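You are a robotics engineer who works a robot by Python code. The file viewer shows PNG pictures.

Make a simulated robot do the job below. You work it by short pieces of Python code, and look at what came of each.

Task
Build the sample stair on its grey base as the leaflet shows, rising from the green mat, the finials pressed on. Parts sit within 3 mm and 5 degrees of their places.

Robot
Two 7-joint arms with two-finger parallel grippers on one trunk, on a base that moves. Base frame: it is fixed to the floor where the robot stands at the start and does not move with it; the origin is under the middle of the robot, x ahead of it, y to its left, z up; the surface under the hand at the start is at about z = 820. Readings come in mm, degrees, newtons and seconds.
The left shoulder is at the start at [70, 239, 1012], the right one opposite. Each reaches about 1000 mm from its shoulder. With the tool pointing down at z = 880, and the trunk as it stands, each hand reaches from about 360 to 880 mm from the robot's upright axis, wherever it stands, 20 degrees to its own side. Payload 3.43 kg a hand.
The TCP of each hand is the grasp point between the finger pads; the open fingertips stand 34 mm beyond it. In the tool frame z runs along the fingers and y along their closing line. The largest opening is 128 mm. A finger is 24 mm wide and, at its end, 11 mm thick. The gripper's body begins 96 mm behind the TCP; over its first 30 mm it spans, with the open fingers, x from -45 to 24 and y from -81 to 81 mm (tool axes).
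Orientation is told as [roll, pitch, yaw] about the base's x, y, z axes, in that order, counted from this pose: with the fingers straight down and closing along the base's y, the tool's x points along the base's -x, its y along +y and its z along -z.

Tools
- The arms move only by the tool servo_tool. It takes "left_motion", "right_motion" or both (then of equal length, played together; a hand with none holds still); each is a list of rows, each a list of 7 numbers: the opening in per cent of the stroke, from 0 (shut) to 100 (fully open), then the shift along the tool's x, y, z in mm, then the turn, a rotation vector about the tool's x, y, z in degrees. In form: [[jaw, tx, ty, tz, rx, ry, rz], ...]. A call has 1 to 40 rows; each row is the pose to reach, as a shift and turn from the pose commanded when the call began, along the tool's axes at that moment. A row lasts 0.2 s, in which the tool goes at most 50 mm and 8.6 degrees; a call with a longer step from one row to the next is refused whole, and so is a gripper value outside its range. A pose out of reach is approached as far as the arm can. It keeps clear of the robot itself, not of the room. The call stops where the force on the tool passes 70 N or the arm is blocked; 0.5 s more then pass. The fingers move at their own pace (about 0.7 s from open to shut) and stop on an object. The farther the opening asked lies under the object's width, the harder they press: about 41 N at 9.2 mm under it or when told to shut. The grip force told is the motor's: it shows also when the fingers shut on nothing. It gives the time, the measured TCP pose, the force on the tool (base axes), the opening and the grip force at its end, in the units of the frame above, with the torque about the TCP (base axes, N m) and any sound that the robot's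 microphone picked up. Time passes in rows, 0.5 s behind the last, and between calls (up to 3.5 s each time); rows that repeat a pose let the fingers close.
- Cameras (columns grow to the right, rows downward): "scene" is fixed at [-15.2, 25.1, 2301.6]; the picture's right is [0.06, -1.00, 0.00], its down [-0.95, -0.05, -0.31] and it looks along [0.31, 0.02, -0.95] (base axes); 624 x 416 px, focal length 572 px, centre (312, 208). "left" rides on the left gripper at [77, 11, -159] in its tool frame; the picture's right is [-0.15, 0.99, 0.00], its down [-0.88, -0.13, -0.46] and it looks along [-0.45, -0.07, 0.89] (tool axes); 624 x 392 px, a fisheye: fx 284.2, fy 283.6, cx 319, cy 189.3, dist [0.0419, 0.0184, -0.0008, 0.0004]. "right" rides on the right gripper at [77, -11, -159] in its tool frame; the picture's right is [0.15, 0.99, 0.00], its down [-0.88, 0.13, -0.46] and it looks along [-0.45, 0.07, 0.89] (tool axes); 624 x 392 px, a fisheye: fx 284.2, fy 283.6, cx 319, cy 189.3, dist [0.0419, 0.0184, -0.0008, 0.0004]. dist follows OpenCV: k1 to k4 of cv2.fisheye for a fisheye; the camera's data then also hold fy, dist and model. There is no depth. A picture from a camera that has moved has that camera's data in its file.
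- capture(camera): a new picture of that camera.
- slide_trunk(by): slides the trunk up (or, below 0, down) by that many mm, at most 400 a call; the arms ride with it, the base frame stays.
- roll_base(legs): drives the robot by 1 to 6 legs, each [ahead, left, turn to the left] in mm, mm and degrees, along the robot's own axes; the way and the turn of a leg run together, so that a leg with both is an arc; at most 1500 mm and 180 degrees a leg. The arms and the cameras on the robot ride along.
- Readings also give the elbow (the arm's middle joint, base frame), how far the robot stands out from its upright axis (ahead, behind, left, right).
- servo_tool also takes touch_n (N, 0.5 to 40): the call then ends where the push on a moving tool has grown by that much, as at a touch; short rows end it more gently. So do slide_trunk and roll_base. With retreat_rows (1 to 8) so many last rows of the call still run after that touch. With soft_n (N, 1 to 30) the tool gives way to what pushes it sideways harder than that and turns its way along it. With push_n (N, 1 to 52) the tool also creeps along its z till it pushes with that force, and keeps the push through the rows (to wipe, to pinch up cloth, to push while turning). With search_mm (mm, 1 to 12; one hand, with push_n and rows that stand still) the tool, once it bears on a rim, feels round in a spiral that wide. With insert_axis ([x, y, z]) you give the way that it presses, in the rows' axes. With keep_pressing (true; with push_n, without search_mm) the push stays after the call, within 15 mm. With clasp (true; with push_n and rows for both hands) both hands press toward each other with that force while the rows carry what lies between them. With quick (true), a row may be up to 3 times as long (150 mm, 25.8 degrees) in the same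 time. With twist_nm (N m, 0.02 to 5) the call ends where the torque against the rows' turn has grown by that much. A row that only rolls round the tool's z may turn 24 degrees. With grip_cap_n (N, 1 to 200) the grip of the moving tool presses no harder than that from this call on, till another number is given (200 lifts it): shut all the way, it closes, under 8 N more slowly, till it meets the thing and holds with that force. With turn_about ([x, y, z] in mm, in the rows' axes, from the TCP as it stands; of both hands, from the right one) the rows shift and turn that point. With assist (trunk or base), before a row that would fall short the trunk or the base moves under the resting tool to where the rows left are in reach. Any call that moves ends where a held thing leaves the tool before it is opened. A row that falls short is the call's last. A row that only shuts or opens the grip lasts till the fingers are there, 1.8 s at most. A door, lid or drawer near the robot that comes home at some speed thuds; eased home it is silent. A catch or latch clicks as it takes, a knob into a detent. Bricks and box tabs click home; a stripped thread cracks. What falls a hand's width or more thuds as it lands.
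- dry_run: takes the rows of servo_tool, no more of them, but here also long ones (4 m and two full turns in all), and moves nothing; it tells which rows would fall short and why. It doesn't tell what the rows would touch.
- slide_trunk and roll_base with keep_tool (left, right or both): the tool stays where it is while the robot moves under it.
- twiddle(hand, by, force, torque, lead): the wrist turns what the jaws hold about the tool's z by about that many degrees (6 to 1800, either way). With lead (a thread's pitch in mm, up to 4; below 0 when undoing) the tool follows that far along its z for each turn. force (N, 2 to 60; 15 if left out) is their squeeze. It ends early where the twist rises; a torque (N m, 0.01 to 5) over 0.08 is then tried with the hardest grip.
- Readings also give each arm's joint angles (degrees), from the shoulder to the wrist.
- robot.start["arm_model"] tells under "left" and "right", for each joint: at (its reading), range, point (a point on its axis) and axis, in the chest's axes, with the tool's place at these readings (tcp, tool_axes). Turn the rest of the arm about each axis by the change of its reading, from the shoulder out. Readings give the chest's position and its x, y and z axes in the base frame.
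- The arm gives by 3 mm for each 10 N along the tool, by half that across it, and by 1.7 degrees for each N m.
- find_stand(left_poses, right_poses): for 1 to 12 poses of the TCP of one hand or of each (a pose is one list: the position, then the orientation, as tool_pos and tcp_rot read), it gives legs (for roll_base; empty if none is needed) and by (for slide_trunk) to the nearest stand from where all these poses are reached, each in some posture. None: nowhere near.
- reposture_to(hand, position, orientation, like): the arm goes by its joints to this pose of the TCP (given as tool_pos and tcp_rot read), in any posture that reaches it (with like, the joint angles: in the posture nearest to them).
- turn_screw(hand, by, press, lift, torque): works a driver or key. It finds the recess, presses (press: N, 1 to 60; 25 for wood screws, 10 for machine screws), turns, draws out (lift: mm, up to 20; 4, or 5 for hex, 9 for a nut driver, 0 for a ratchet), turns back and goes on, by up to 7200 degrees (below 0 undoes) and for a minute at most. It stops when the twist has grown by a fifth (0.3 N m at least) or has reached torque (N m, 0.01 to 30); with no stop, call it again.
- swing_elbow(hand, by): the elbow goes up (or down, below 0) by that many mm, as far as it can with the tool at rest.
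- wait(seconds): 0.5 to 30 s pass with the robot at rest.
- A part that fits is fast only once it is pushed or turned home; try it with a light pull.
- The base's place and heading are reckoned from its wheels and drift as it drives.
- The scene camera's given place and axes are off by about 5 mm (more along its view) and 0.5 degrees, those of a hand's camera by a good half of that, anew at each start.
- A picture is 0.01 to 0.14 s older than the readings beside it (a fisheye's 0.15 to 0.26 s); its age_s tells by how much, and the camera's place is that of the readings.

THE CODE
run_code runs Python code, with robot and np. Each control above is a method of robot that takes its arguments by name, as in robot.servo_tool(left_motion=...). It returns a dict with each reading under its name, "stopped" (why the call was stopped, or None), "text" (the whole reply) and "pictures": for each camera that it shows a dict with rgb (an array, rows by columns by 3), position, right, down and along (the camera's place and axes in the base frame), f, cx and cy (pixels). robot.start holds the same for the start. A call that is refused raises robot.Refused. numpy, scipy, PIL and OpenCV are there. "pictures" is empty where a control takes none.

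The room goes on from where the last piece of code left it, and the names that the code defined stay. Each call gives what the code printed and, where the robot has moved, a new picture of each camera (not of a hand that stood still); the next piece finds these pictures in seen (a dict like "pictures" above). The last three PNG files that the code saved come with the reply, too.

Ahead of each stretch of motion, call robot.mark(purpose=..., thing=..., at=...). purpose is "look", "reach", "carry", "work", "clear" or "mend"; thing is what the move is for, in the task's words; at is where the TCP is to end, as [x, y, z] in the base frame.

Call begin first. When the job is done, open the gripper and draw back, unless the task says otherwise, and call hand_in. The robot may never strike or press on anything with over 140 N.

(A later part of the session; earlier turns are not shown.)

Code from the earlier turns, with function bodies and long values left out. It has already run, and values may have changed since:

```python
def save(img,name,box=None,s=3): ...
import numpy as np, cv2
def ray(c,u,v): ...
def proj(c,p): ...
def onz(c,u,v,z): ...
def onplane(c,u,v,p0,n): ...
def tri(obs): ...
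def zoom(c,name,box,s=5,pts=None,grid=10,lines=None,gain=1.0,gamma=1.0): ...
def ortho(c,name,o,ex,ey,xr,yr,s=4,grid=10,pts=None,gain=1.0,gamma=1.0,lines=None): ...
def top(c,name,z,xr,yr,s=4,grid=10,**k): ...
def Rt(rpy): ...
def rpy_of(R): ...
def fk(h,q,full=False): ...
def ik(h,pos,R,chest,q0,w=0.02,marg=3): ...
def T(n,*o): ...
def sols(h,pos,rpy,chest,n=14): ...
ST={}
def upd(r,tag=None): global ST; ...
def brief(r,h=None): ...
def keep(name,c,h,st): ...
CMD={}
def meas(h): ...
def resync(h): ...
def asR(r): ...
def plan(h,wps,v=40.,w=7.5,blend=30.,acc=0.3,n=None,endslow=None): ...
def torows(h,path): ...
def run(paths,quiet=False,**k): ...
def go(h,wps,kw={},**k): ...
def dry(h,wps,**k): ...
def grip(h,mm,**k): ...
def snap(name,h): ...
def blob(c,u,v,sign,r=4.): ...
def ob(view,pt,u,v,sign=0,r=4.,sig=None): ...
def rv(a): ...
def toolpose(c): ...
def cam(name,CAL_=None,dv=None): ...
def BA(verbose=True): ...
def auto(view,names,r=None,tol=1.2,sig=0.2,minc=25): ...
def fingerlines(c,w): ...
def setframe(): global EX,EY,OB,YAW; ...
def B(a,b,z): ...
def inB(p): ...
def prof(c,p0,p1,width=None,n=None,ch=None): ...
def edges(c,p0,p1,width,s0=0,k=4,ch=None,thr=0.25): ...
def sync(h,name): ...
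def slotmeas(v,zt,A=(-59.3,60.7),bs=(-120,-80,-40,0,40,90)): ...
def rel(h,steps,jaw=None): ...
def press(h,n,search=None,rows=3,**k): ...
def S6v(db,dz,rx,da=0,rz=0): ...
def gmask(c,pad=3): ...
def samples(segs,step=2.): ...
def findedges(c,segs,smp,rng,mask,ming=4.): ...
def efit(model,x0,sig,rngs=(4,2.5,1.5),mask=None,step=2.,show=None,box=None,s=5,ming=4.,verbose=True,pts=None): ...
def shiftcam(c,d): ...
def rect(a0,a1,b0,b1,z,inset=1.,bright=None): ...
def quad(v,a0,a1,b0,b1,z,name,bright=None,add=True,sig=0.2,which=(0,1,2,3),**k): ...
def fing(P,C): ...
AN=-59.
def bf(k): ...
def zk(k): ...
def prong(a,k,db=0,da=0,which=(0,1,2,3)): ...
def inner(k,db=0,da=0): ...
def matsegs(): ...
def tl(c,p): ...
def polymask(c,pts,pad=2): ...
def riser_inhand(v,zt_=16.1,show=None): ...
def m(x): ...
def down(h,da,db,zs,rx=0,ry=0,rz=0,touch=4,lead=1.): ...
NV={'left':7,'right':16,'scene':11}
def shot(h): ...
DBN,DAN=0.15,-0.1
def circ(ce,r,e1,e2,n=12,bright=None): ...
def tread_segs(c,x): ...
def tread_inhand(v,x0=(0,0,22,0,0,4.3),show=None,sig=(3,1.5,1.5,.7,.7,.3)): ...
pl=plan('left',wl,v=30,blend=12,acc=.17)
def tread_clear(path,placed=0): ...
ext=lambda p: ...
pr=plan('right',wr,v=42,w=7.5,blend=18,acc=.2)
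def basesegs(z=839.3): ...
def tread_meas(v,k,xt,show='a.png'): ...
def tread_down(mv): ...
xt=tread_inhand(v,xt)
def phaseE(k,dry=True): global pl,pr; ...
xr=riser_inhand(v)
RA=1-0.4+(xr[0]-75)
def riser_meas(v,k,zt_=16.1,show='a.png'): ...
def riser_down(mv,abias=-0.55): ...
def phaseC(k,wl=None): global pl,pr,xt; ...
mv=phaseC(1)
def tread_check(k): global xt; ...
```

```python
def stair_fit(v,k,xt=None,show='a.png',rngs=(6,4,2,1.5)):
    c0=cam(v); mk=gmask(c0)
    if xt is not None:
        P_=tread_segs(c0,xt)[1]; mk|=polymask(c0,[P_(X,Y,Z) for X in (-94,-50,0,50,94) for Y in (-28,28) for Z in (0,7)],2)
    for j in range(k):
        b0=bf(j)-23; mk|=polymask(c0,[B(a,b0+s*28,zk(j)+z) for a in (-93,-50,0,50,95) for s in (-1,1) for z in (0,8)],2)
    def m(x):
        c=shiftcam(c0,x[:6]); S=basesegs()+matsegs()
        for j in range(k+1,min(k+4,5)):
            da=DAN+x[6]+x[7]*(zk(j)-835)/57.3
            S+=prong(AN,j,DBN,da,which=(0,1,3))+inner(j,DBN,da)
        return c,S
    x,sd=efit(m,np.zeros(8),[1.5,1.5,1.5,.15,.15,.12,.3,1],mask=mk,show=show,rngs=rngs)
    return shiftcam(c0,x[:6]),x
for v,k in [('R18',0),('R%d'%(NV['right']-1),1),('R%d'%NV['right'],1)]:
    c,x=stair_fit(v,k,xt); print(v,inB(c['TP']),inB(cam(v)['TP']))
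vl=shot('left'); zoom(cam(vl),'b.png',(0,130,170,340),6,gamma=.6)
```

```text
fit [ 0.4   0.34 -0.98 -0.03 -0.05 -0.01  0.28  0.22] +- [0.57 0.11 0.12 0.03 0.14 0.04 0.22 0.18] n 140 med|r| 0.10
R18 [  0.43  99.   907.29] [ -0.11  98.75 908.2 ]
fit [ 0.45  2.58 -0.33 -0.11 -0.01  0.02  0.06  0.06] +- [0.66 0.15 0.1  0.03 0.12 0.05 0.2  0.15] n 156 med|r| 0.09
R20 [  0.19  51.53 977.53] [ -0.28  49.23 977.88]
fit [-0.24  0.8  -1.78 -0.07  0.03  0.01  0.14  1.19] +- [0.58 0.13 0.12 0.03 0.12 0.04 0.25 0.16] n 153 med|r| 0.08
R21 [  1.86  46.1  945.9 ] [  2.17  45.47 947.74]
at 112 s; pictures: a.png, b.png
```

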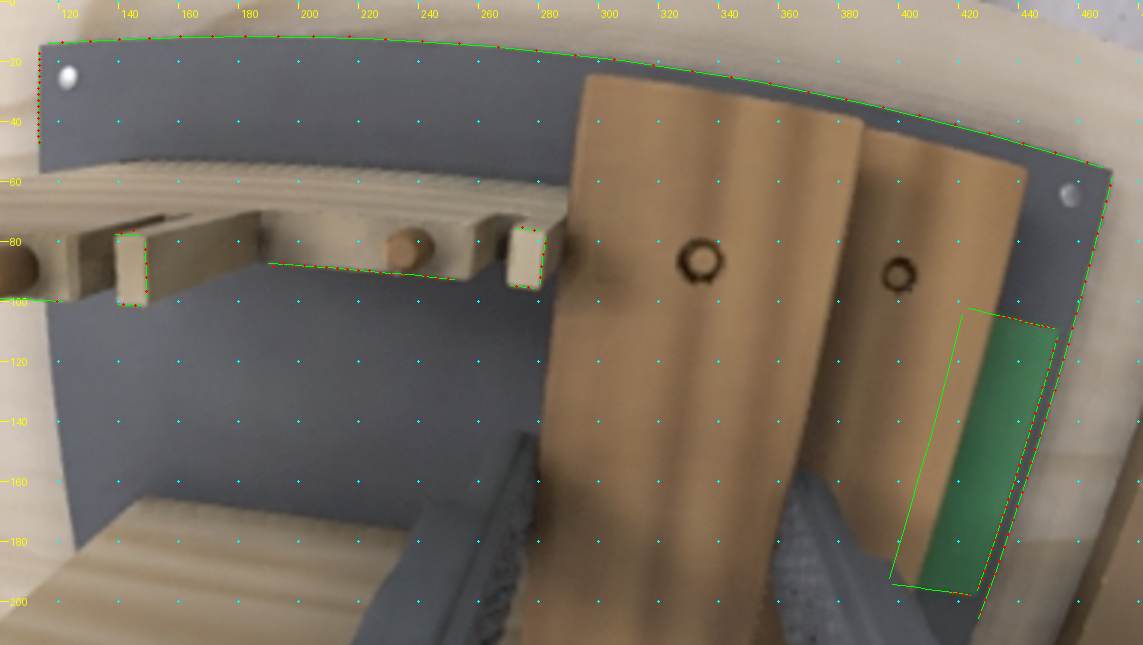

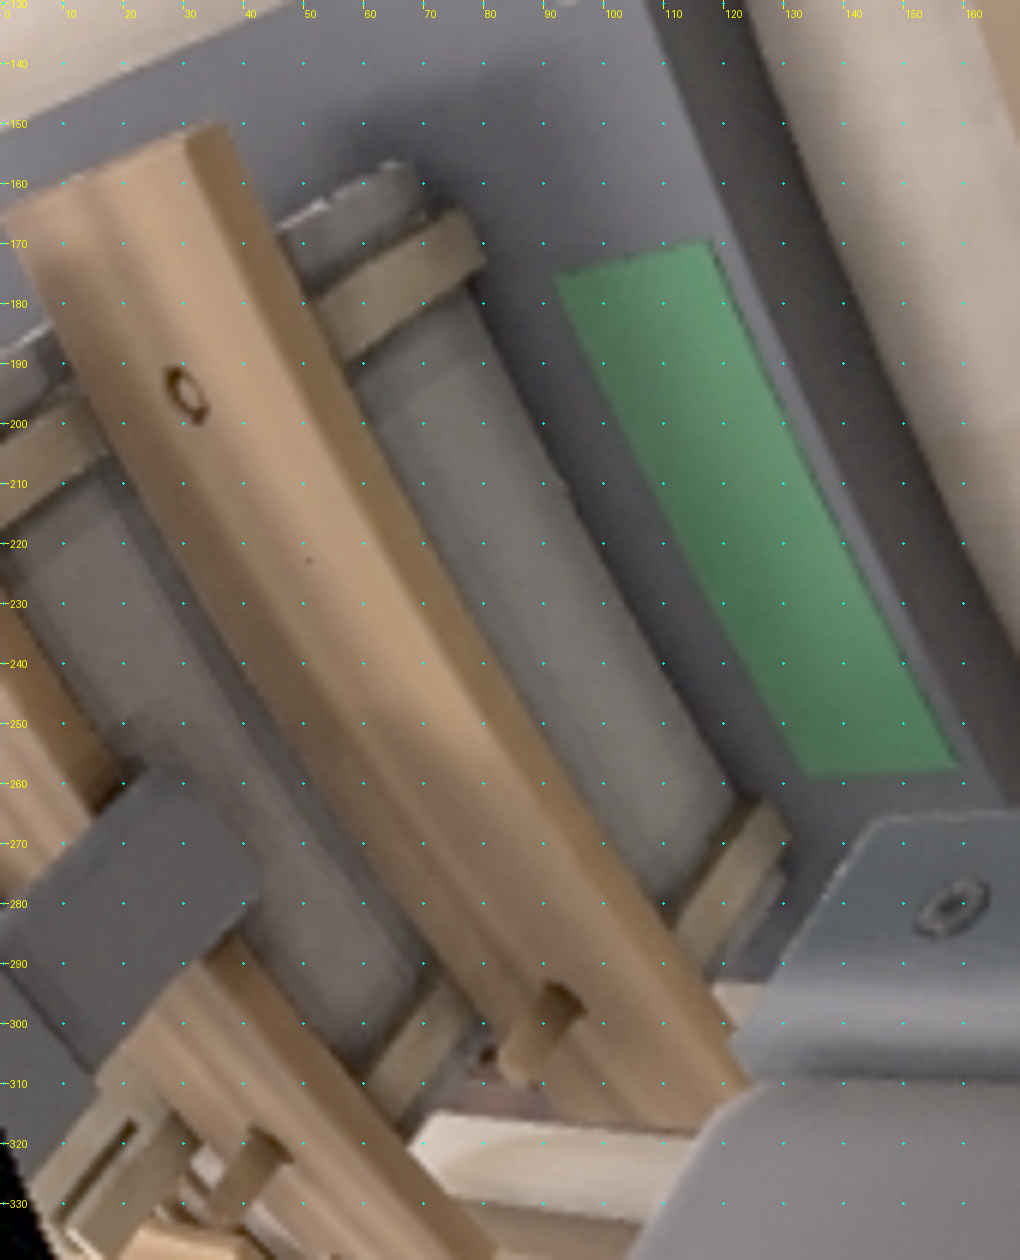

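```python
def tread_meas(v,k,xt,show='a.png'):
    c,x=stair_fit(v,k,xt,show=show); P_=tread_segs(c,xt)[1]; q=[inB(P_(60,0,7)),inB(P_(-60,0,7))]
    b0=bf(k)-23+DBN; a0=1+DAN+x[6]+x[7]*(zk(k)+10-835)/57.3
    mv=np.array([a0-(q[0][0]+q[1][0])/2,b0-(q[0][1]+q[1][1])/2,np.degrees((q[0][1]-q[1][1])/120),(q[0][2]+q[1][2])/2-zk(k)-2.8])
    print('TCP',inB(c['TP']),'lean %.2f'%x[7],'a0 %.2f'%a0,' move a,b,yaw, above',mv)
    return c,mv
def doE(k,ease=None):
    global RA,xr
    robot.mark(purpose='clear',thing='tread %d'%(k+1),at=list(CMD['right'][0]+[0,0,45]))
    if ease is not None:
        pr_=rel('right',[S6v(ease[1],-0.8,0,ease[0])]*2); pr_+=[(70/1.28,)+pr_[-1][1:]]*3
        r=run({'right':pr_,'left':[(0,)+CMD['left']]*5},quiet=True)
    else: r=run({'right':[(70/1.28,)+CMD['right']],'left':[(0,)+CMD['left']]},quiet=True)
    print('w',r['right_gripper_width'],r['left_gripper_width'],r['left_force'])
    v=shot('left'); xr=riser_inhand(v); sync('left',v); print(inB(CMD['left'][0]))
    RA=1+1.2+(xr[0]-75)
    if r['right_gripper_width']>64 and phaseE(k):
        robot.mark(purpose='carry',thing='riser %d'%(k+2),at=list(B(RA,bf(k+1)-9,zk(k+1)+16)))
        r=run({'right':pr,'left':pl})
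        c,mv=riser_meas(shot('left'),k+1); return mv
mv=doE(1,(-1.5,0.5))
```

```text
w 70.2 4.8 [-0.3, -0.8, 1.2]
fit [74.51  0.69  0.05  3.  ] +- [0.2  0.2  0.23 0.06] n 54 med|r| 0.16
[-24.44 352.06 878.07]
24 20 gap 305.28813658505965
every row is in reach
right t 119.2 pos [445.3, -391.3, 863.8] rot [-0.2, 0.1, -91.5] F [0.4, -0.3, 0.3] M [0.01, 0.0, 0.02] w 70.2 g 0.0 
   q [91.5, 60.6, -109.4, 106.1, -94.5, 72.3, -42.5] elb [193.8, -598.7, 1205.9] stopped None
left t 119.2 pos [344.3, 6.5, 1010.9] rot [-0.1, -0.2, -1.4] F [-0.1, 0.0, 0.4] M [-0.02, -0.01, 0.06] w 4.8 g 40.8 
   q [94.3, 18.5, -88.5, 120.2, 94.5, -90.4, 100.4] elb [375.6, 346.9, 1245.3] stopped None
   TEXT ["left joints allow a turn about the tool's z of: [270.0, -70.0]", "right joints allow a turn about the tool's z of: [210.0, -130.0]"]
fit [74.6   0.57  0.26  3.08] +- [0.39 0.21 0.24 0.06] n 54 med|r| 0.18
fit [-0.04 -1.55  0.66 -0.04 -0.05  0.05  0.11] +- [0.46 0.21 0.16 0.04 0.08 0.04 0.22] n 182 med|r| 0.09
bottom near [-58.53   6.85 960.5 ] far [ 61.47   6.4  960.93]
  move a, b near, b far, above step [-0.46  1.9   2.35  6.5 ]
at 119 s; pictures: scene, right, left, a.png
```

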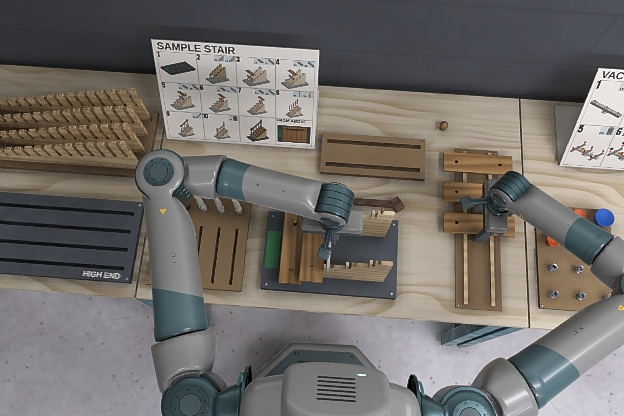

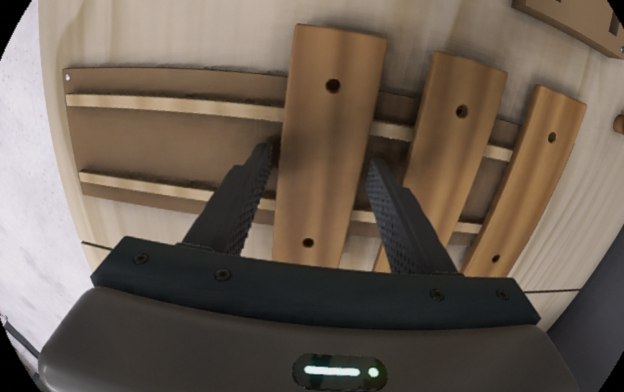

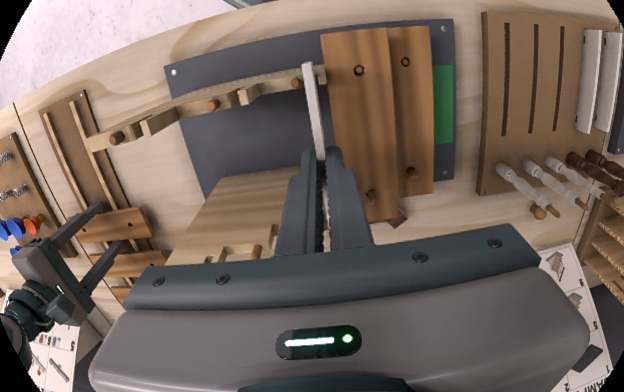

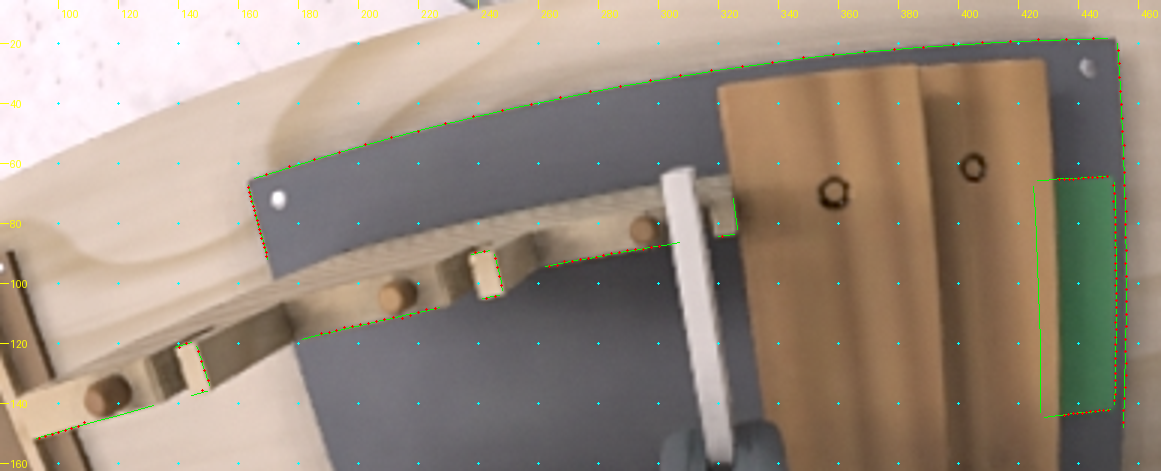

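```python
r=riser_down(mv,abias=-0.4)
c,mv=riser_meas(shot('left'),2)
```

```text
left t 122.5 [ -1.26   7.47 976.9 ] [-0.2, -0.2, -1.4] F [0.7, -3.8, -1.4] M [-0.08, -0.03, 0.03] w 4.8 stopped in row 14 (left hand): the force on the tool changed []
sank 34.0 of 41.497432649687426
fit [74.5   0.67  0.04  2.98] +- [0.44 0.19 0.22 0.06] n 54 med|r| 0.12
fit [ 0.33 -0.02  0.87  0.05 -0.09  0.    0.  ] +- [0.4  0.17 0.12 0.03 0.08 0.04 0.21] n 178 med|r| 0.10
bottom near [-59.41   8.8  926.92] far [ 60.59   8.81 927.33]
  move a, b near, b far, above step [  0.31  -0.05  -0.06 -27.08]
at 123 s; pictures: scene, left, a.png
```

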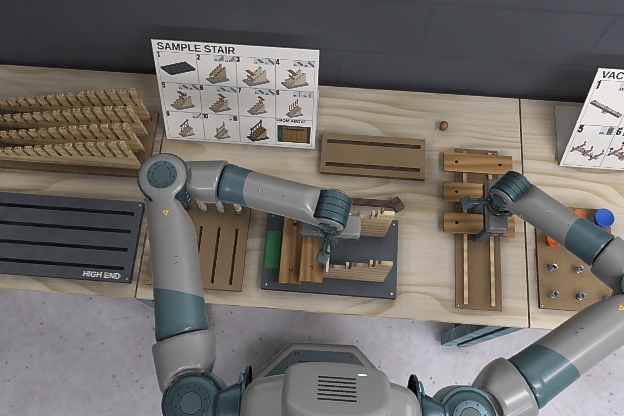

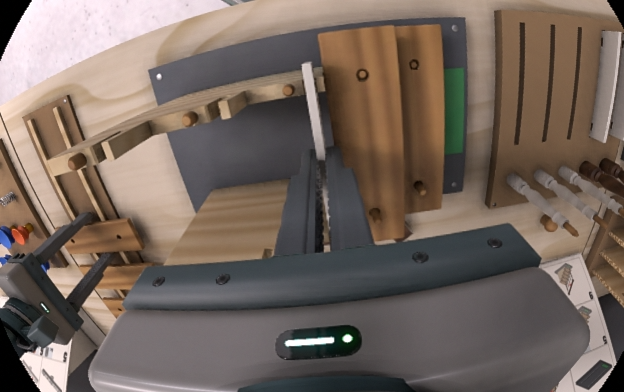

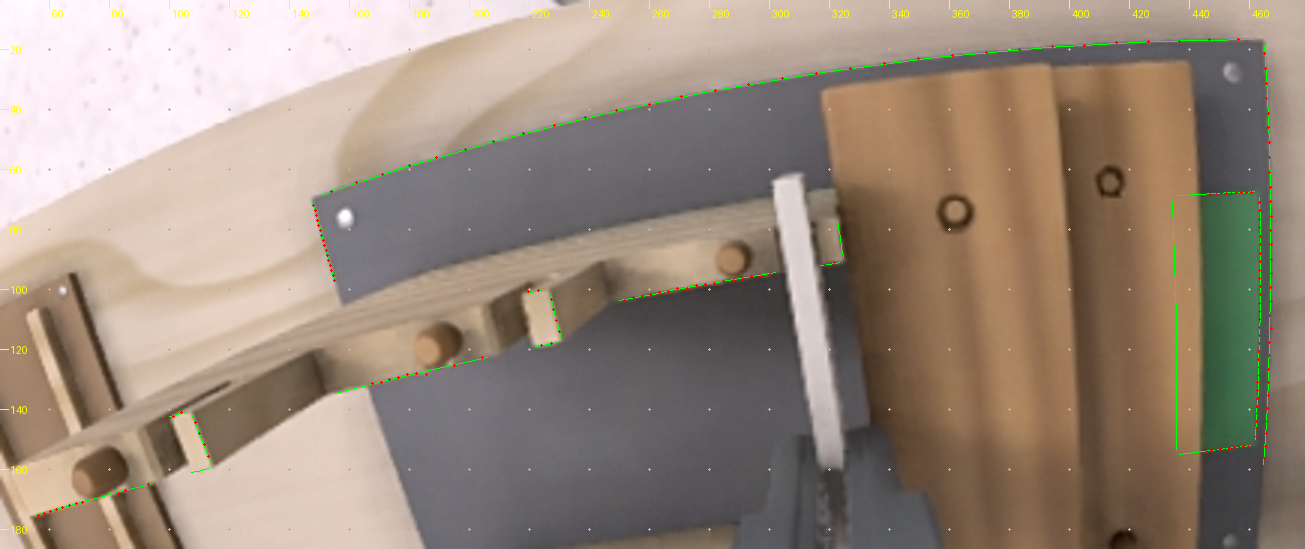

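```python
r=down('left',-0.1,-0.7,[2,4,6,8,10,12,14],touch=6,lead=0.5)
c,mv=riser_meas(shot('left'),2)
```

```text
left t 124.7 [  0.3    9.11 970.9 ] [-0.1, -0.1, -1.4] F [0.3, -1.7, 0.2] M [-0.01, 0.06, 0.01] w 4.8 stopped in row 8 (left hand): the force on the tool changed  []
fit [74.65  0.64  0.05  2.93] +- [0.24 0.19 0.22 0.06] n 54 med|r| 0.16
fit [ 0.06 -0.9   0.52 -0.03  0.06  0.   -0.05] +- [0.37 0.17 0.12 0.03 0.07 0.04 0.21] n 179 med|r| 0.11
bottom near [-59.77   8.89 919.66] far [ 60.23   8.95 919.66]
  move a, b near, b far, above step [  0.62  -0.14  -0.2  -34.34]
at 125 s; pictures: scene, left, a.png
```

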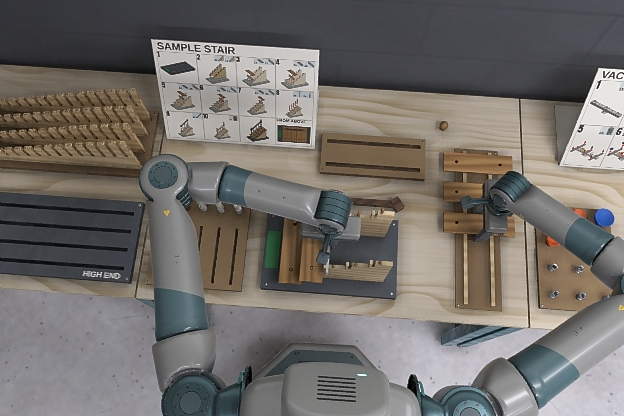

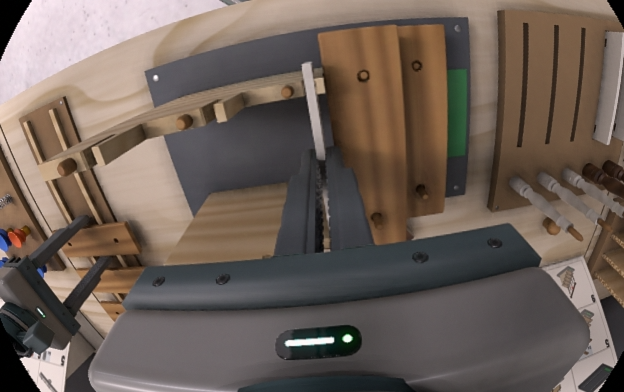

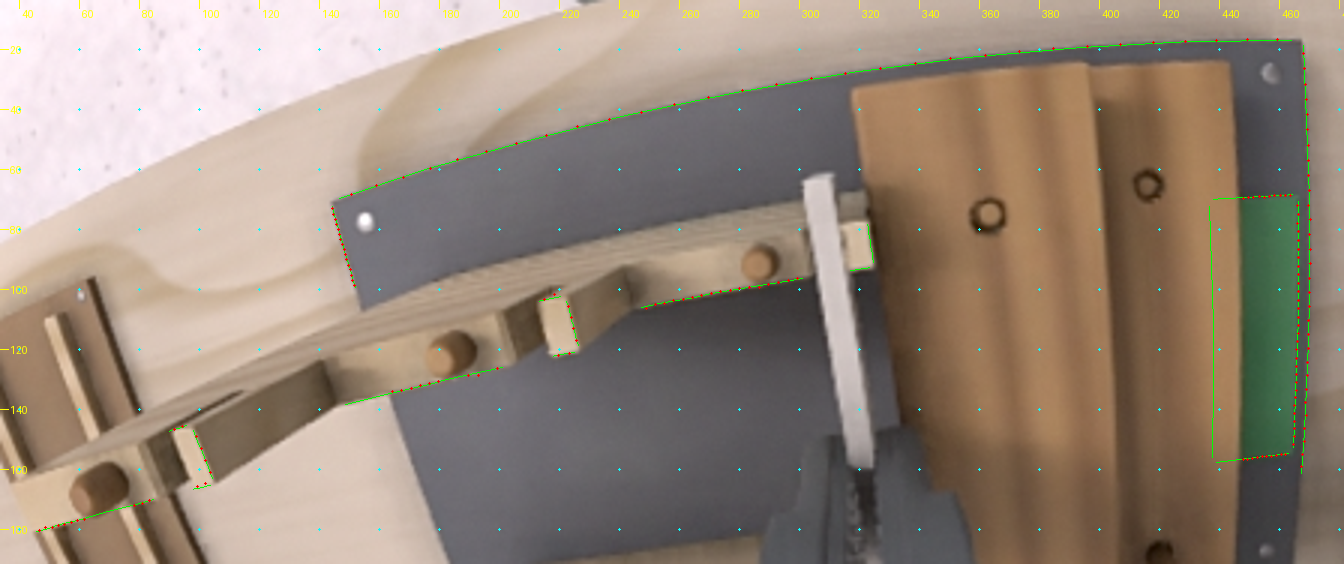

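```python
mv=phaseC(2)
```

```text
tread grip 56.1 [-0.6, -0.7, 0.7]
fit [-1.09  0.05 22.44 -0.01 -0.    4.46] +- [0.08 0.05 0.21 0.05 0.22 0.06] n 162 med|r| 0.31
[ 112.42 -388.3   864.11]
22 17 [99, 99, 99, 99, 94, 80, 77, 84, 68, 59, 56, 56, 48, 37, 34, 26, 29, 27, 21, 6, 4] gap 397.4143671825688 every row is in reach
right t 131.3 pos [342.5, -2.0, 1015.7] rot [0.0, 0.0, -1.4] F [-0.4, -0.7, -1.0] M [0.02, -0.02, 0.02] w 56.1 g 40.9 
   q [102.8, 17.5, -97.2, 119.7, -81.1, 81.2, -78.0] elb [365.2, -338.9, 1300.8] stopped None
left t 131.3 pos [324.9, 399.1, 877.7] rot [0.3, -0.1, -1.4] F [-0.7, -0.1, -1.0] M [-0.01, 0.03, 0.0] w 23.7 g 0.0 
   q [81.0, 74.7, -96.7, 127.4, 78.1, -79.4, 52.7] elb [100.9, 640.3, 1183.6] stopped None
   TEXT ["left joints allow a turn about the tool's z of: [220.0, -120.0]", "right joints allow a turn about the tool's z of: [290.0, -90.0]"]
fit [-0.24  0.07 22.14 -0.16 -0.91  4.16] +- [0.07 0.05 0.2  0.05 0.2  0.06] n 157 med|r| 0.27
fit [-0.22  0.57 -0.98 -0.11  0.03  0.05  0.18 -0.02] +- [0.73 0.18 0.19 0.04 0.12 0.05 0.33 0.17] n 143 med|r| 0.08
TCP [  -0.38   -0.9  1014.39] lean -0.02 a0 1.03  move a,b,yaw, above [ 1.12 -4.27 -0.3  28.46]
above 29.581611653788627
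at 131 s; pictures: scene, right, left, a.png
```

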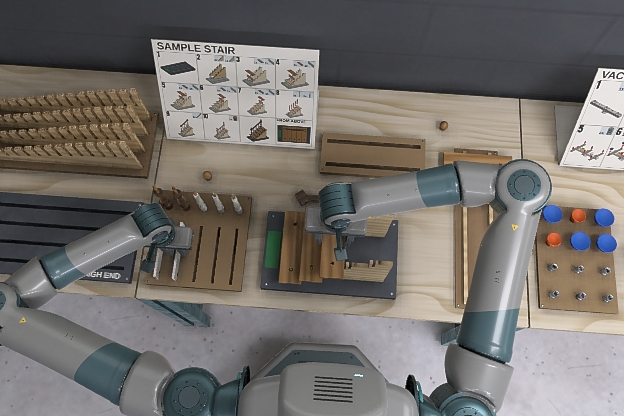

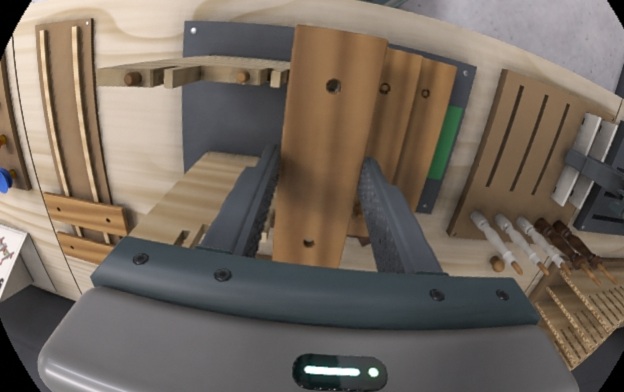

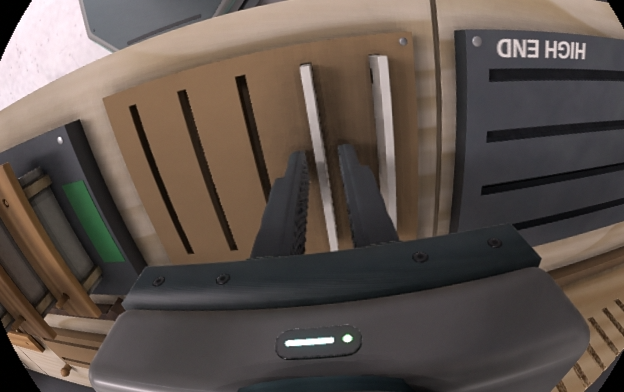

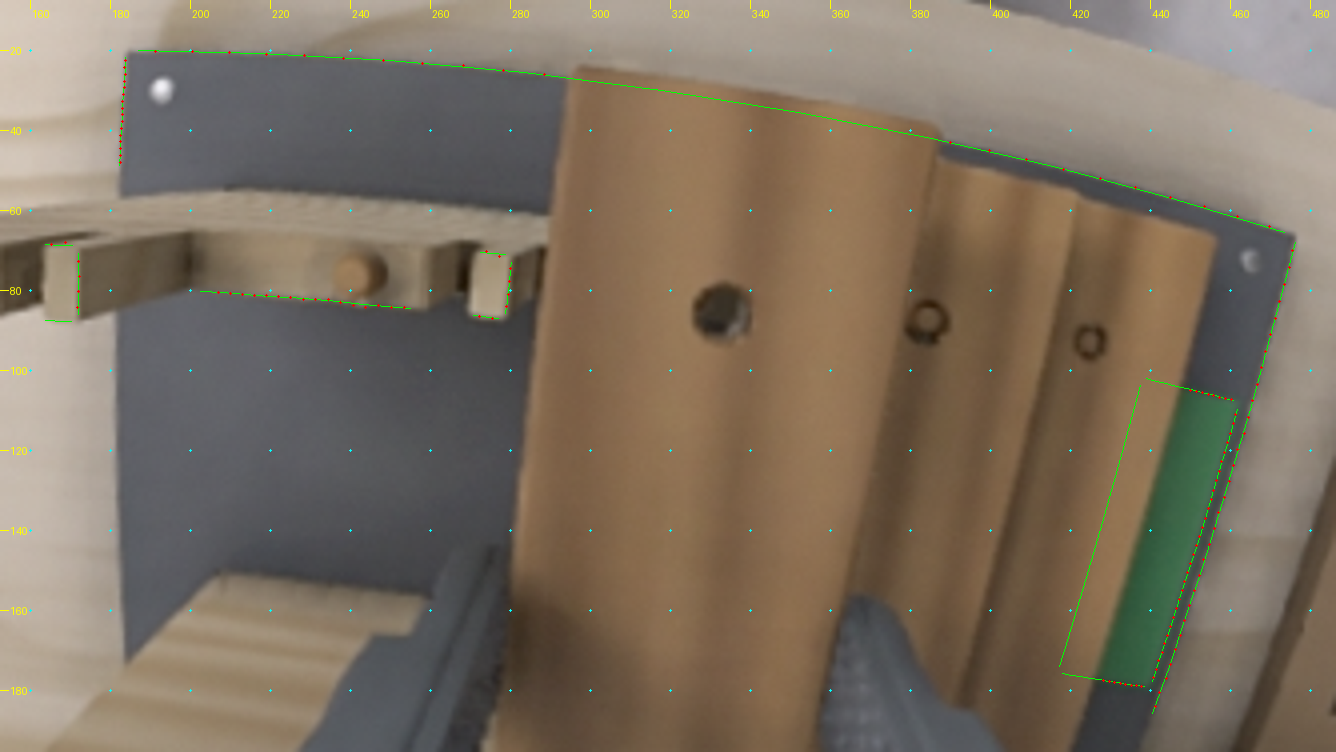

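```python
def tread_down(mv):
    H=mv[3]; h0=H-28; z1=max(0,min(2.5,h0-2))
    steps=[S6v(mv[1]*.7,-z1/2,0,mv[0]*.7,mv[2]),S6v(mv[1],-z1,0,mv[0],mv[2])]
    zs=[h0-.5,h0+1.5,h0+4,h0+7.5,h0+11.5,h0+15.5,h0+19,h0+21.5,h0+24,h0+26,h0+28,h0+30,h0+32,h0+34,h0+36]
    steps+=[S6v(mv[1],-z,0,mv[0],mv[2]) for z in zs]
    z0=ST['right_tool_pos'][2]
    r=run({'right':rel('right',steps)},touch_n=6,quiet=True); h='right'
    print('t',r['t'],inB(r[h+'_tool_pos']),r[h+'_tcp_rot'],'F',r[h+'_force'],'M',r[h+'_ft_torque'],(r['stopped'] or '')[:30],'sank',z0-r[h+'_tool_pos'][2],'of',H)
    return r
def tread_check(k):
    global xt
    v=shot('right'); xt=tread_inhand(v,xt); c,m_=tread_meas(v,k,xt,show=None); zoom(c,'a.png',(230,20,440,270),3,grid=0); return c,m_
r=tread_down(np.array([0.4,-3.8,-0.2,29.5])); c,m_=tread_check(2)
```

```text
t 135.0 [  1.53  -3.76 986.3 ] [-0.2, 0.1, -1.5] F [-0.3, 0.2, 0.2] M [0.01, 0.03, 0.02] stopped in row 16 (right hand) sank 29.40000000000009 of 29.5
fit [-0.48  0.08 21.82 -0.16  0.14  4.51] +- [0.07 0.05 0.2  0.04 0.23 0.06] n 151 med|r| 0.28
fit [ 0.23  0.12 -0.91 -0.08 -0.01  0.03 -0.02  0.17] +- [0.65 0.14 0.14 0.03 0.12 0.04 0.25 0.15] n 145 med|r| 0.09
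TCP [  0.8   -4.52 985.22] lean 0.17 a0 1.25  move a,b,yaw, above [ 0.07 -0.6  -0.15 -0.4 ]
at 135 s; pictures: scene, right, a.png
```

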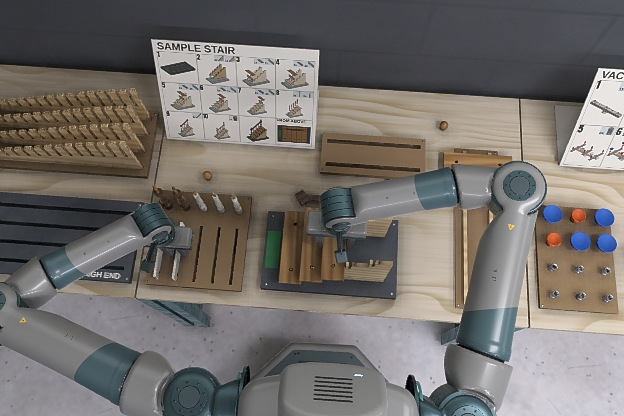

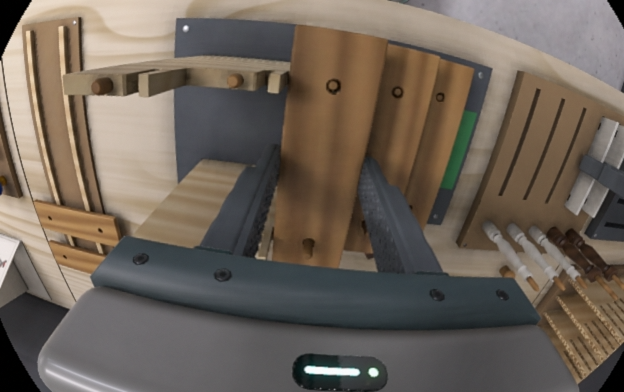

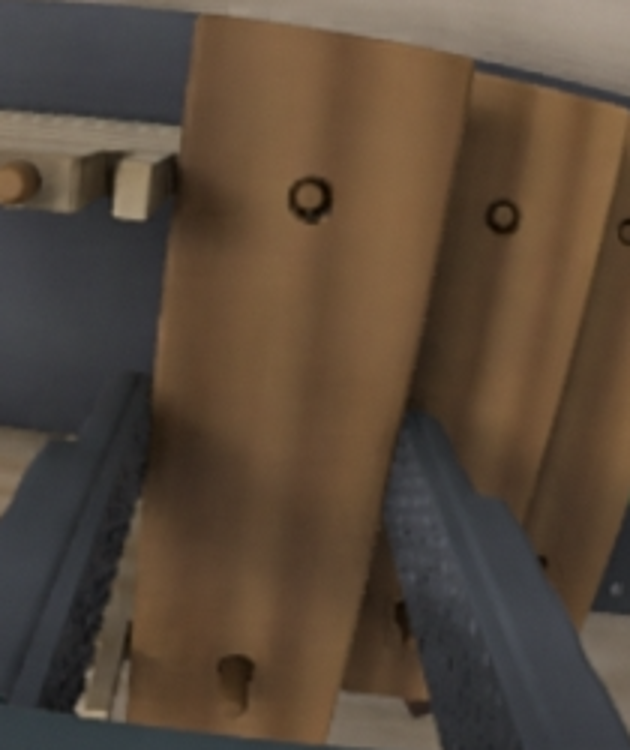

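```python
mv=doE(2)
```

```text
w 70.2 4.7 [-0.1, 0.0, 1.0]
fit [72.72  0.73  0.03  3.04] +- [0.34 0.2  0.23 0.06] n 54 med|r| 0.14
[-27.58 399.44 876.81]
23 20 gap 320.37266304131435
every row is in reach
right t 141.5 pos [530.0, -395.2, 861.9] rot [0.2, 0.3, -91.7] F [0.1, 0.6, -0.3] M [0.0, 0.01, -0.02] w 70.2 g 0.0 
   q [90.6, 52.1, -107.6, 88.4, -89.3, 72.4, -52.2] elb [246.4, -560.7, 1202.2] stopped None
left t 141.5 pos [342.4, -45.4, 1050.4] rot [0.3, 0.0, -1.4] F [0.7, 0.3, -0.1] M [-0.02, -0.01, 0.02] w 4.7 g 41.5 
   q [98.0, 11.1, -85.7, 113.7, 99.4, -92.4, 101.8] elb [382.9, 291.2, 1271.6] stopped None
   TEXT ["left joints allow a turn about the tool's z of: [270.0, -70.0]", "right joints allow a turn about the tool's z of: [220.0, -120.0]"]
fit [73.49  0.65  0.1   3.04] +- [0.2  0.2  0.23 0.06] n 54 med|r| 0.17
fit [-0.12 -0.35  0.79  0.03  0.    0.06  0.24] +- [0.57 0.24 0.29 0.04 0.09 0.06 0.3 ] n 149 med|r| 0.11
bottom near [-58.03 -43.76 999.6 ] far [ 61.97 -43.72 999.52]
  move a, b near, b far, above step [-0.83  0.51  0.47  7.6 ]
at 141 s; pictures: scene, right, left, a.png
```

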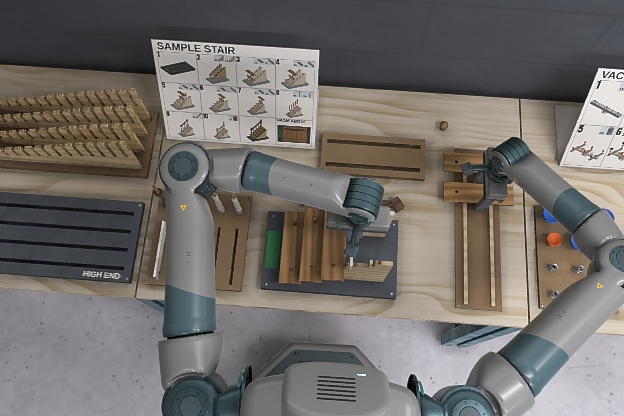

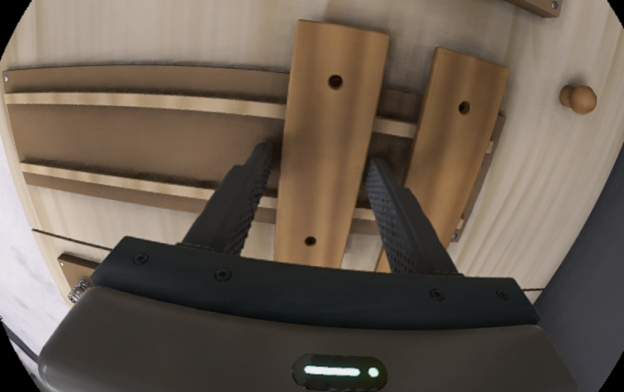

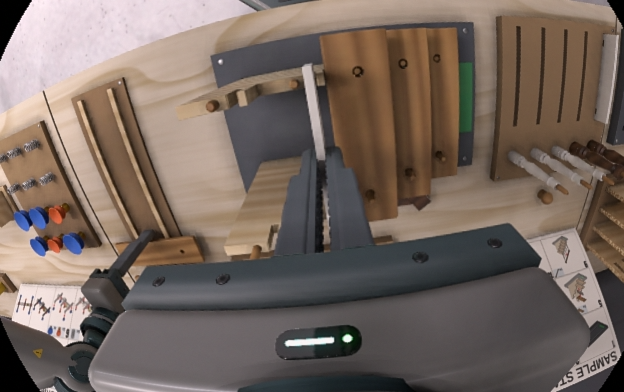

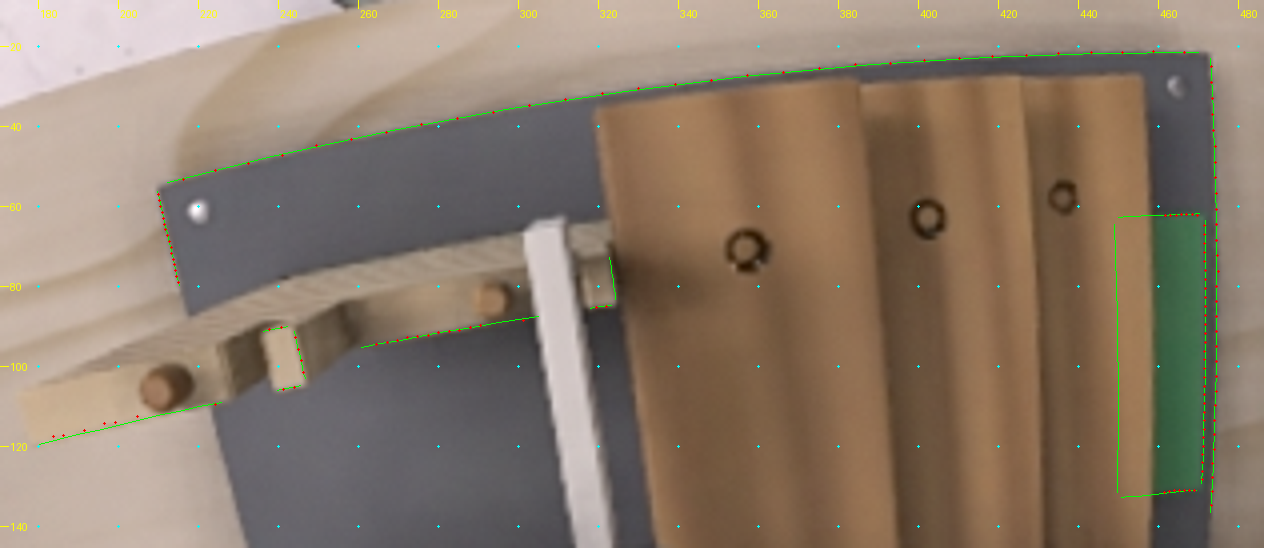

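```python
def riser_down(mv,abias=-0.55,bg=0.85):
    H=mv[3]; db=(mv[1]+mv[2]+0.1)/2*bg; rz=np.degrees((mv[2]+0.1-mv[1])/120)*.8
    zs=[H-2,H,H+2,H+4.5,H+8,H+12.5,H+17,H+21,H+23.5,H+25.5,H+27.5,H+30,H+32.5,H+34.5,H+36.5,H+38.5,H+40.5,H+42.5]
    z0=ST['left_tool_pos'][2]
    r=down('left',mv[0]+abias,db,zs,rz=rz,lead=min(1,H-2.5),touch=6); print('sank',z0-r['left_tool_pos'][2],'of',H+35); return r
r=riser_down(mv,abias=-0.6)
c,mv=riser_meas(shot('left'),3)
```

```text
left t 145.6 [  -1.05  -44.34 1007.7 ] [0.4, 0.0, -1.3] F [-0.1, -0.4, -0.1] M [0.01, 0.0, 0.05] w 4.7 stopped in row 18 (left hand): the force on the tool changed []
sank 42.700000000000045 of 42.60195455224209
fit [73.47  0.65  0.02  2.94] +- [0.27 0.2  0.22 0.06] n 54 med|r| 0.17
fit [ 0.24  0.92 -0.03 -0.06 -0.04  0.02  0.3 ] +- [0.53 0.22 0.24 0.04 0.09 0.05 0.3 ] n 151 med|r| 0.09
bottom near [-59.9  -43.02 956.91] far [ 60.1  -42.83 956.91]
  move a, b near, b far, above step [  1.1   -0.23  -0.42 -35.09]
at 146 s; pictures: scene, left, a.png
```

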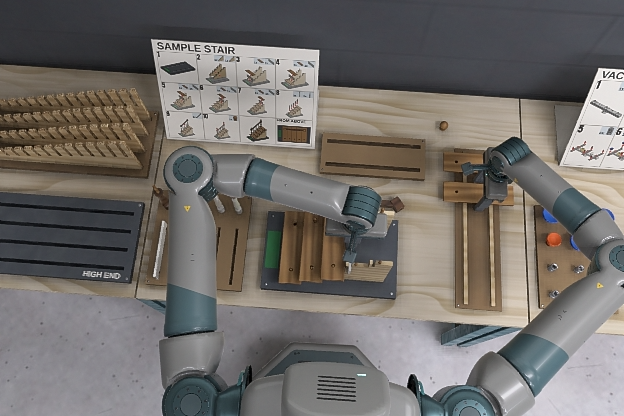

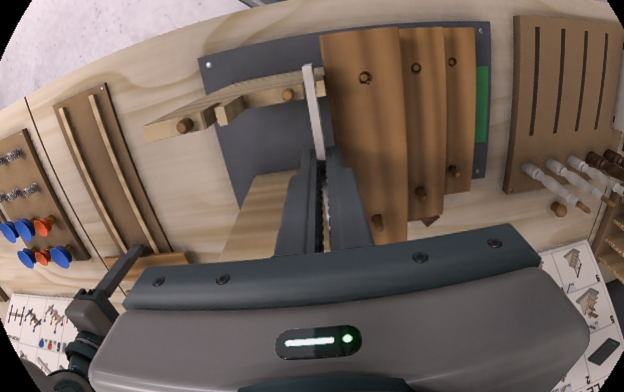

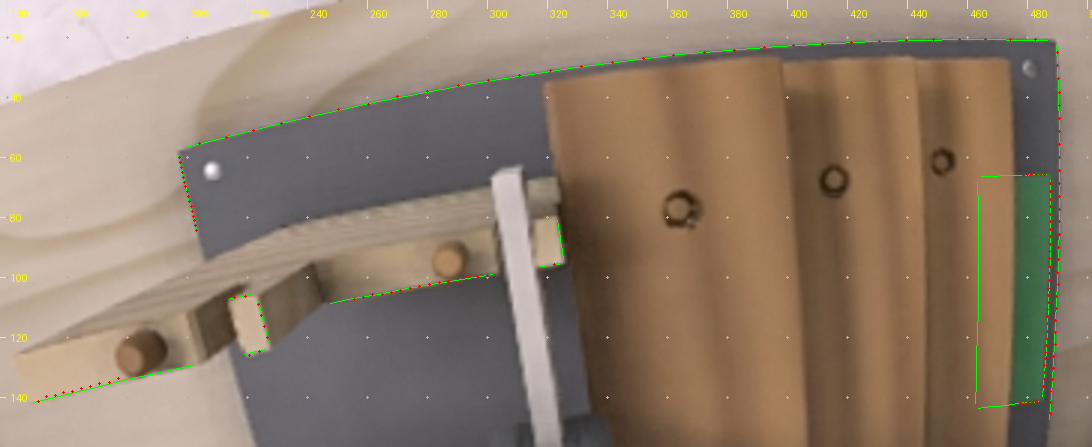

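```python
mv=phaseC(3)
```

```text
tread grip 56.5 [0.6, 0.4, 0.1]
fit [ 1.47  0.06 21.65 -0.2  -0.37  4.32] +- [0.08 0.05 0.19 0.04 0.2  0.05] n 165 med|r| 0.28
[ 197.76 -389.46  862.92]
21 20 [99, 99, 99, 99, 99, 89, 73, 69, 69, 74, 64, 59, 56, 42, 36, 30, 26, 21, 6, 5] gap 345.1197210004674 every row is in reach
right t 152.1 pos [344.2, -55.1, 1053.8] rot [-0.1, -0.2, -1.5] F [1.1, 0.6, -0.4] M [-0.03, 0.02, 0.01] w 56.5 g 40.9 
   q [105.5, 25.3, -94.1, 122.8, -77.1, 84.7, -82.2] elb [346.0, -391.6, 1314.3] stopped None
left t 152.1 pos [330.2, 446.0, 874.7] rot [-0.4, -0.1, -1.3] F [-0.1, -0.6, -1.4] M [0.0, -0.03, 0.05] w 23.8 g 0.1 
   q [77.1, 79.2, -92.4, 122.7, 79.8, -78.4, 43.2] elb [67.1, 652.3, 1182.9] stopped None
   TEXT ["left joints allow a turn about the tool's z of: [210.0, -130.0]", "right joints allow a turn about the tool's z of: [290.0, -90.0]"]
fit [ 1.98  0.14 21.24 -0.26 -0.13  4.3 ] +- [0.06 0.05 0.19 0.05 0.18 0.05] n 163 med|r| 0.23
fit [ 0.59  1.02 -0.8  -0.04 -0.04  0.06  0.    0.05] +- [0.83 0.2  0.3  0.04 0.12 0.06 0.3  0.16] n 120 med|r| 0.08
TCP [   3.44  -53.34 1053.66] lean 0.05 a0 1.04  move a,b,yaw, above [-0.49 -3.9  -0.33 30.61]
above 32.042512475085005
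at 152 s; pictures: scene, right, left, a.png
```

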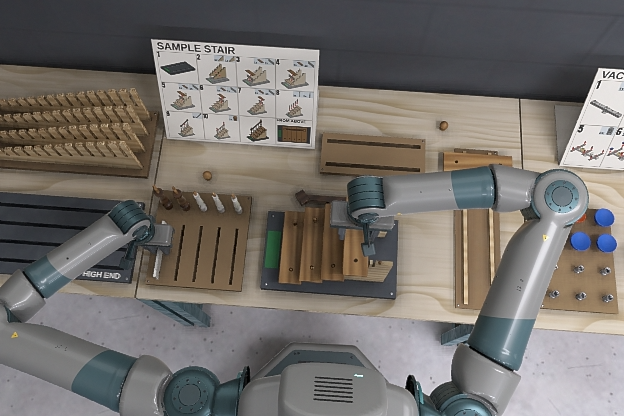

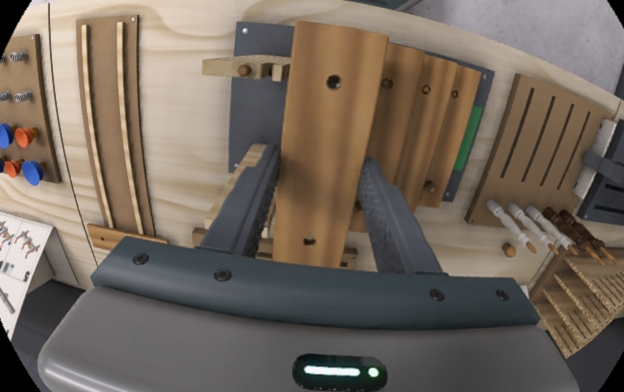

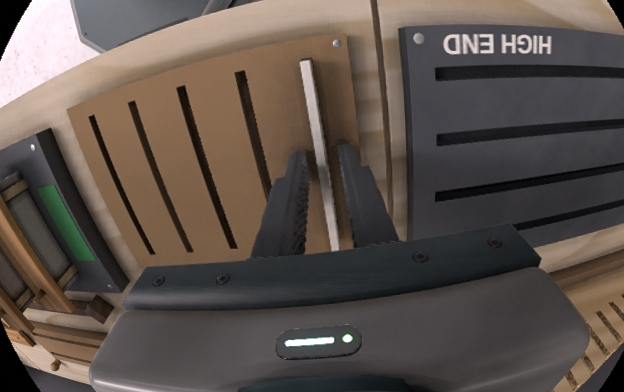

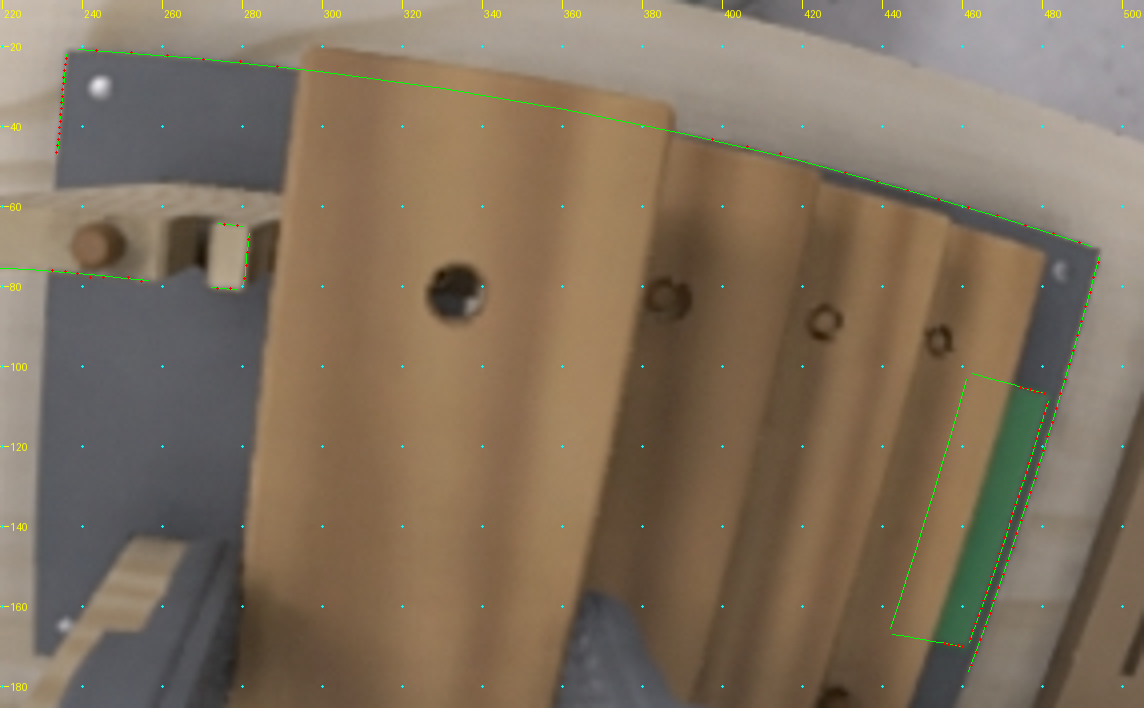

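```python
r=tread_down(np.array([-0.8,-3.7,-0.25,31.3])); c,m_=tread_check(3)
```

```text
t 155.8 [   3.59  -57.63 1024.4 ] [-0.1, 0.2, -1.4] F [0.2, -0.4, 0.2] M [0.06, 0.08, 0.0] stopped in row 16 (right hand) sank 29.399999999999864 of 31.3
fit [ 1.9   0.25 21.04 -0.27  0.25  4.54] +- [0.06 0.05 0.19 0.05 0.2  0.06] n 158 med|r| 0.21
fit [-0.14  0.97 -1.   -0.01  0.01 -0.03  0.    0.13] +- [0.73 0.16 0.27 0.03 0.12 0.05 0.3  0.16] n 109 med|r| 0.08
TCP [   3.22  -57.52 1022.76] lean 0.13 a0 1.29  move a,b,yaw, above [ 0.08  0.16 -0.32 -0.07]
at 156 s; pictures: scene, right, a.png
```

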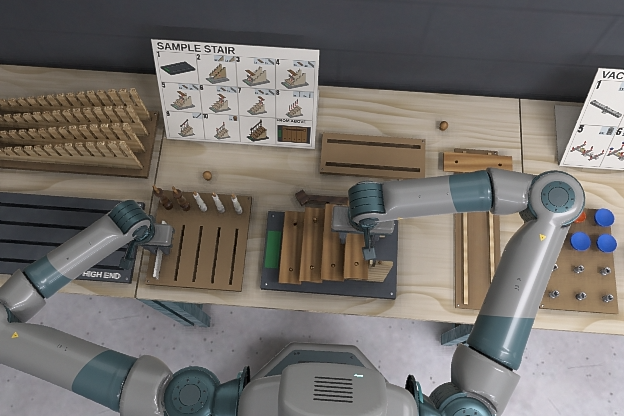

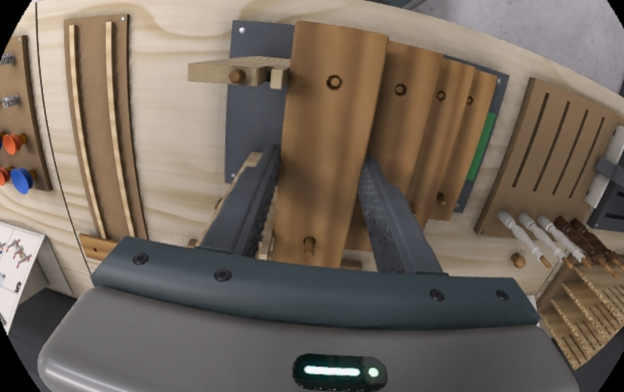

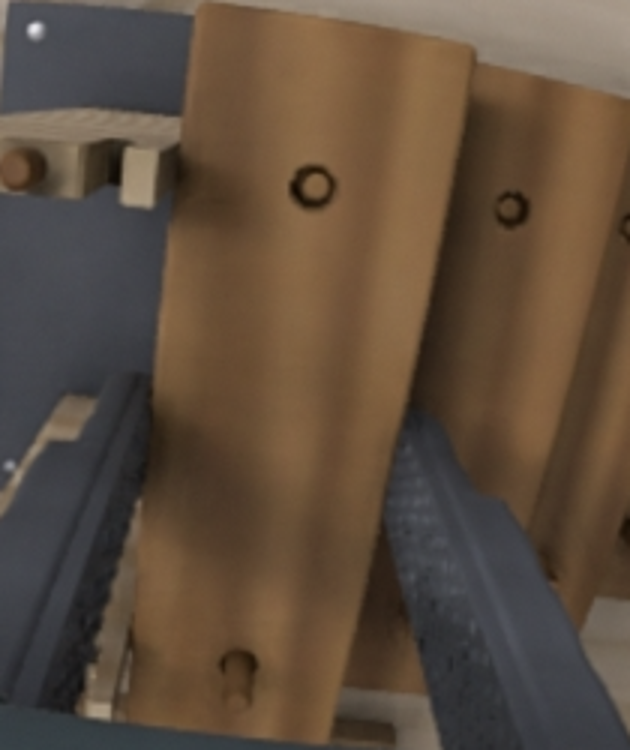

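```python
riser_meas.__defaults__=(13.6,'a.png'); riser_inhand.__defaults__=(13.6,None)
mv=doE(3)
```

```text
w 70.3 4.6 [1.0, 0.8, 0.7]
fit [76.07  0.83 -0.09  3.09] +- [0.11 0.2  0.22 0.06] n 54 med|r| 0.15
[-23.59 446.81 874.27]
21 24 gap 292.0999999999999
every row is in reach
right t 162.3 pos [619.3, -397.8, 864.1] rot [0.4, -0.3, -91.5] F [0.8, 0.0, 0.7] M [-0.02, -0.01, 0.01] w 70.3 g 0.2 
   q [87.3, 41.1, -103.6, 65.5, -86.0, 74.8, -64.3] elb [303.2, -497.8, 1191.2] stopped None
left t 162.3 pos [343.3, -97.1, 1085.9] rot [0.1, 0.0, -1.5] F [-0.3, -0.5, -0.2] M [-0.02, 0.01, 0.01] w 4.6 g 40.5 
   q [98.4, 3.9, -81.2, 106.2, 100.5, -96.5, 102.1] elb [384.6, 235.5, 1279.9] stopped None
   TEXT ["left joints allow a turn about the tool's z of: [270.0, -70.0]", "right joints allow a turn about the tool's z of: [240.0, -100.0]"]
fit [76.23  0.58  0.11  3.03] +- [0.14 0.19 0.21 0.06] n 54 med|r| 0.13
fit [-0.34 -0.71  1.61 -0.08  0.02  0.04  0.29] +- [0.68 1.   0.5  0.12 0.1  0.06 0.37] n 120 med|r| 0.15
bottom near [ -59.18  -96.39 1038.1 ] far [  60.82  -96.71 1038.03]
  move a, b near, b far, above step [0.36 1.14 1.46 8.1 ]
at 162 s; pictures: scene, right, left, a.png
```

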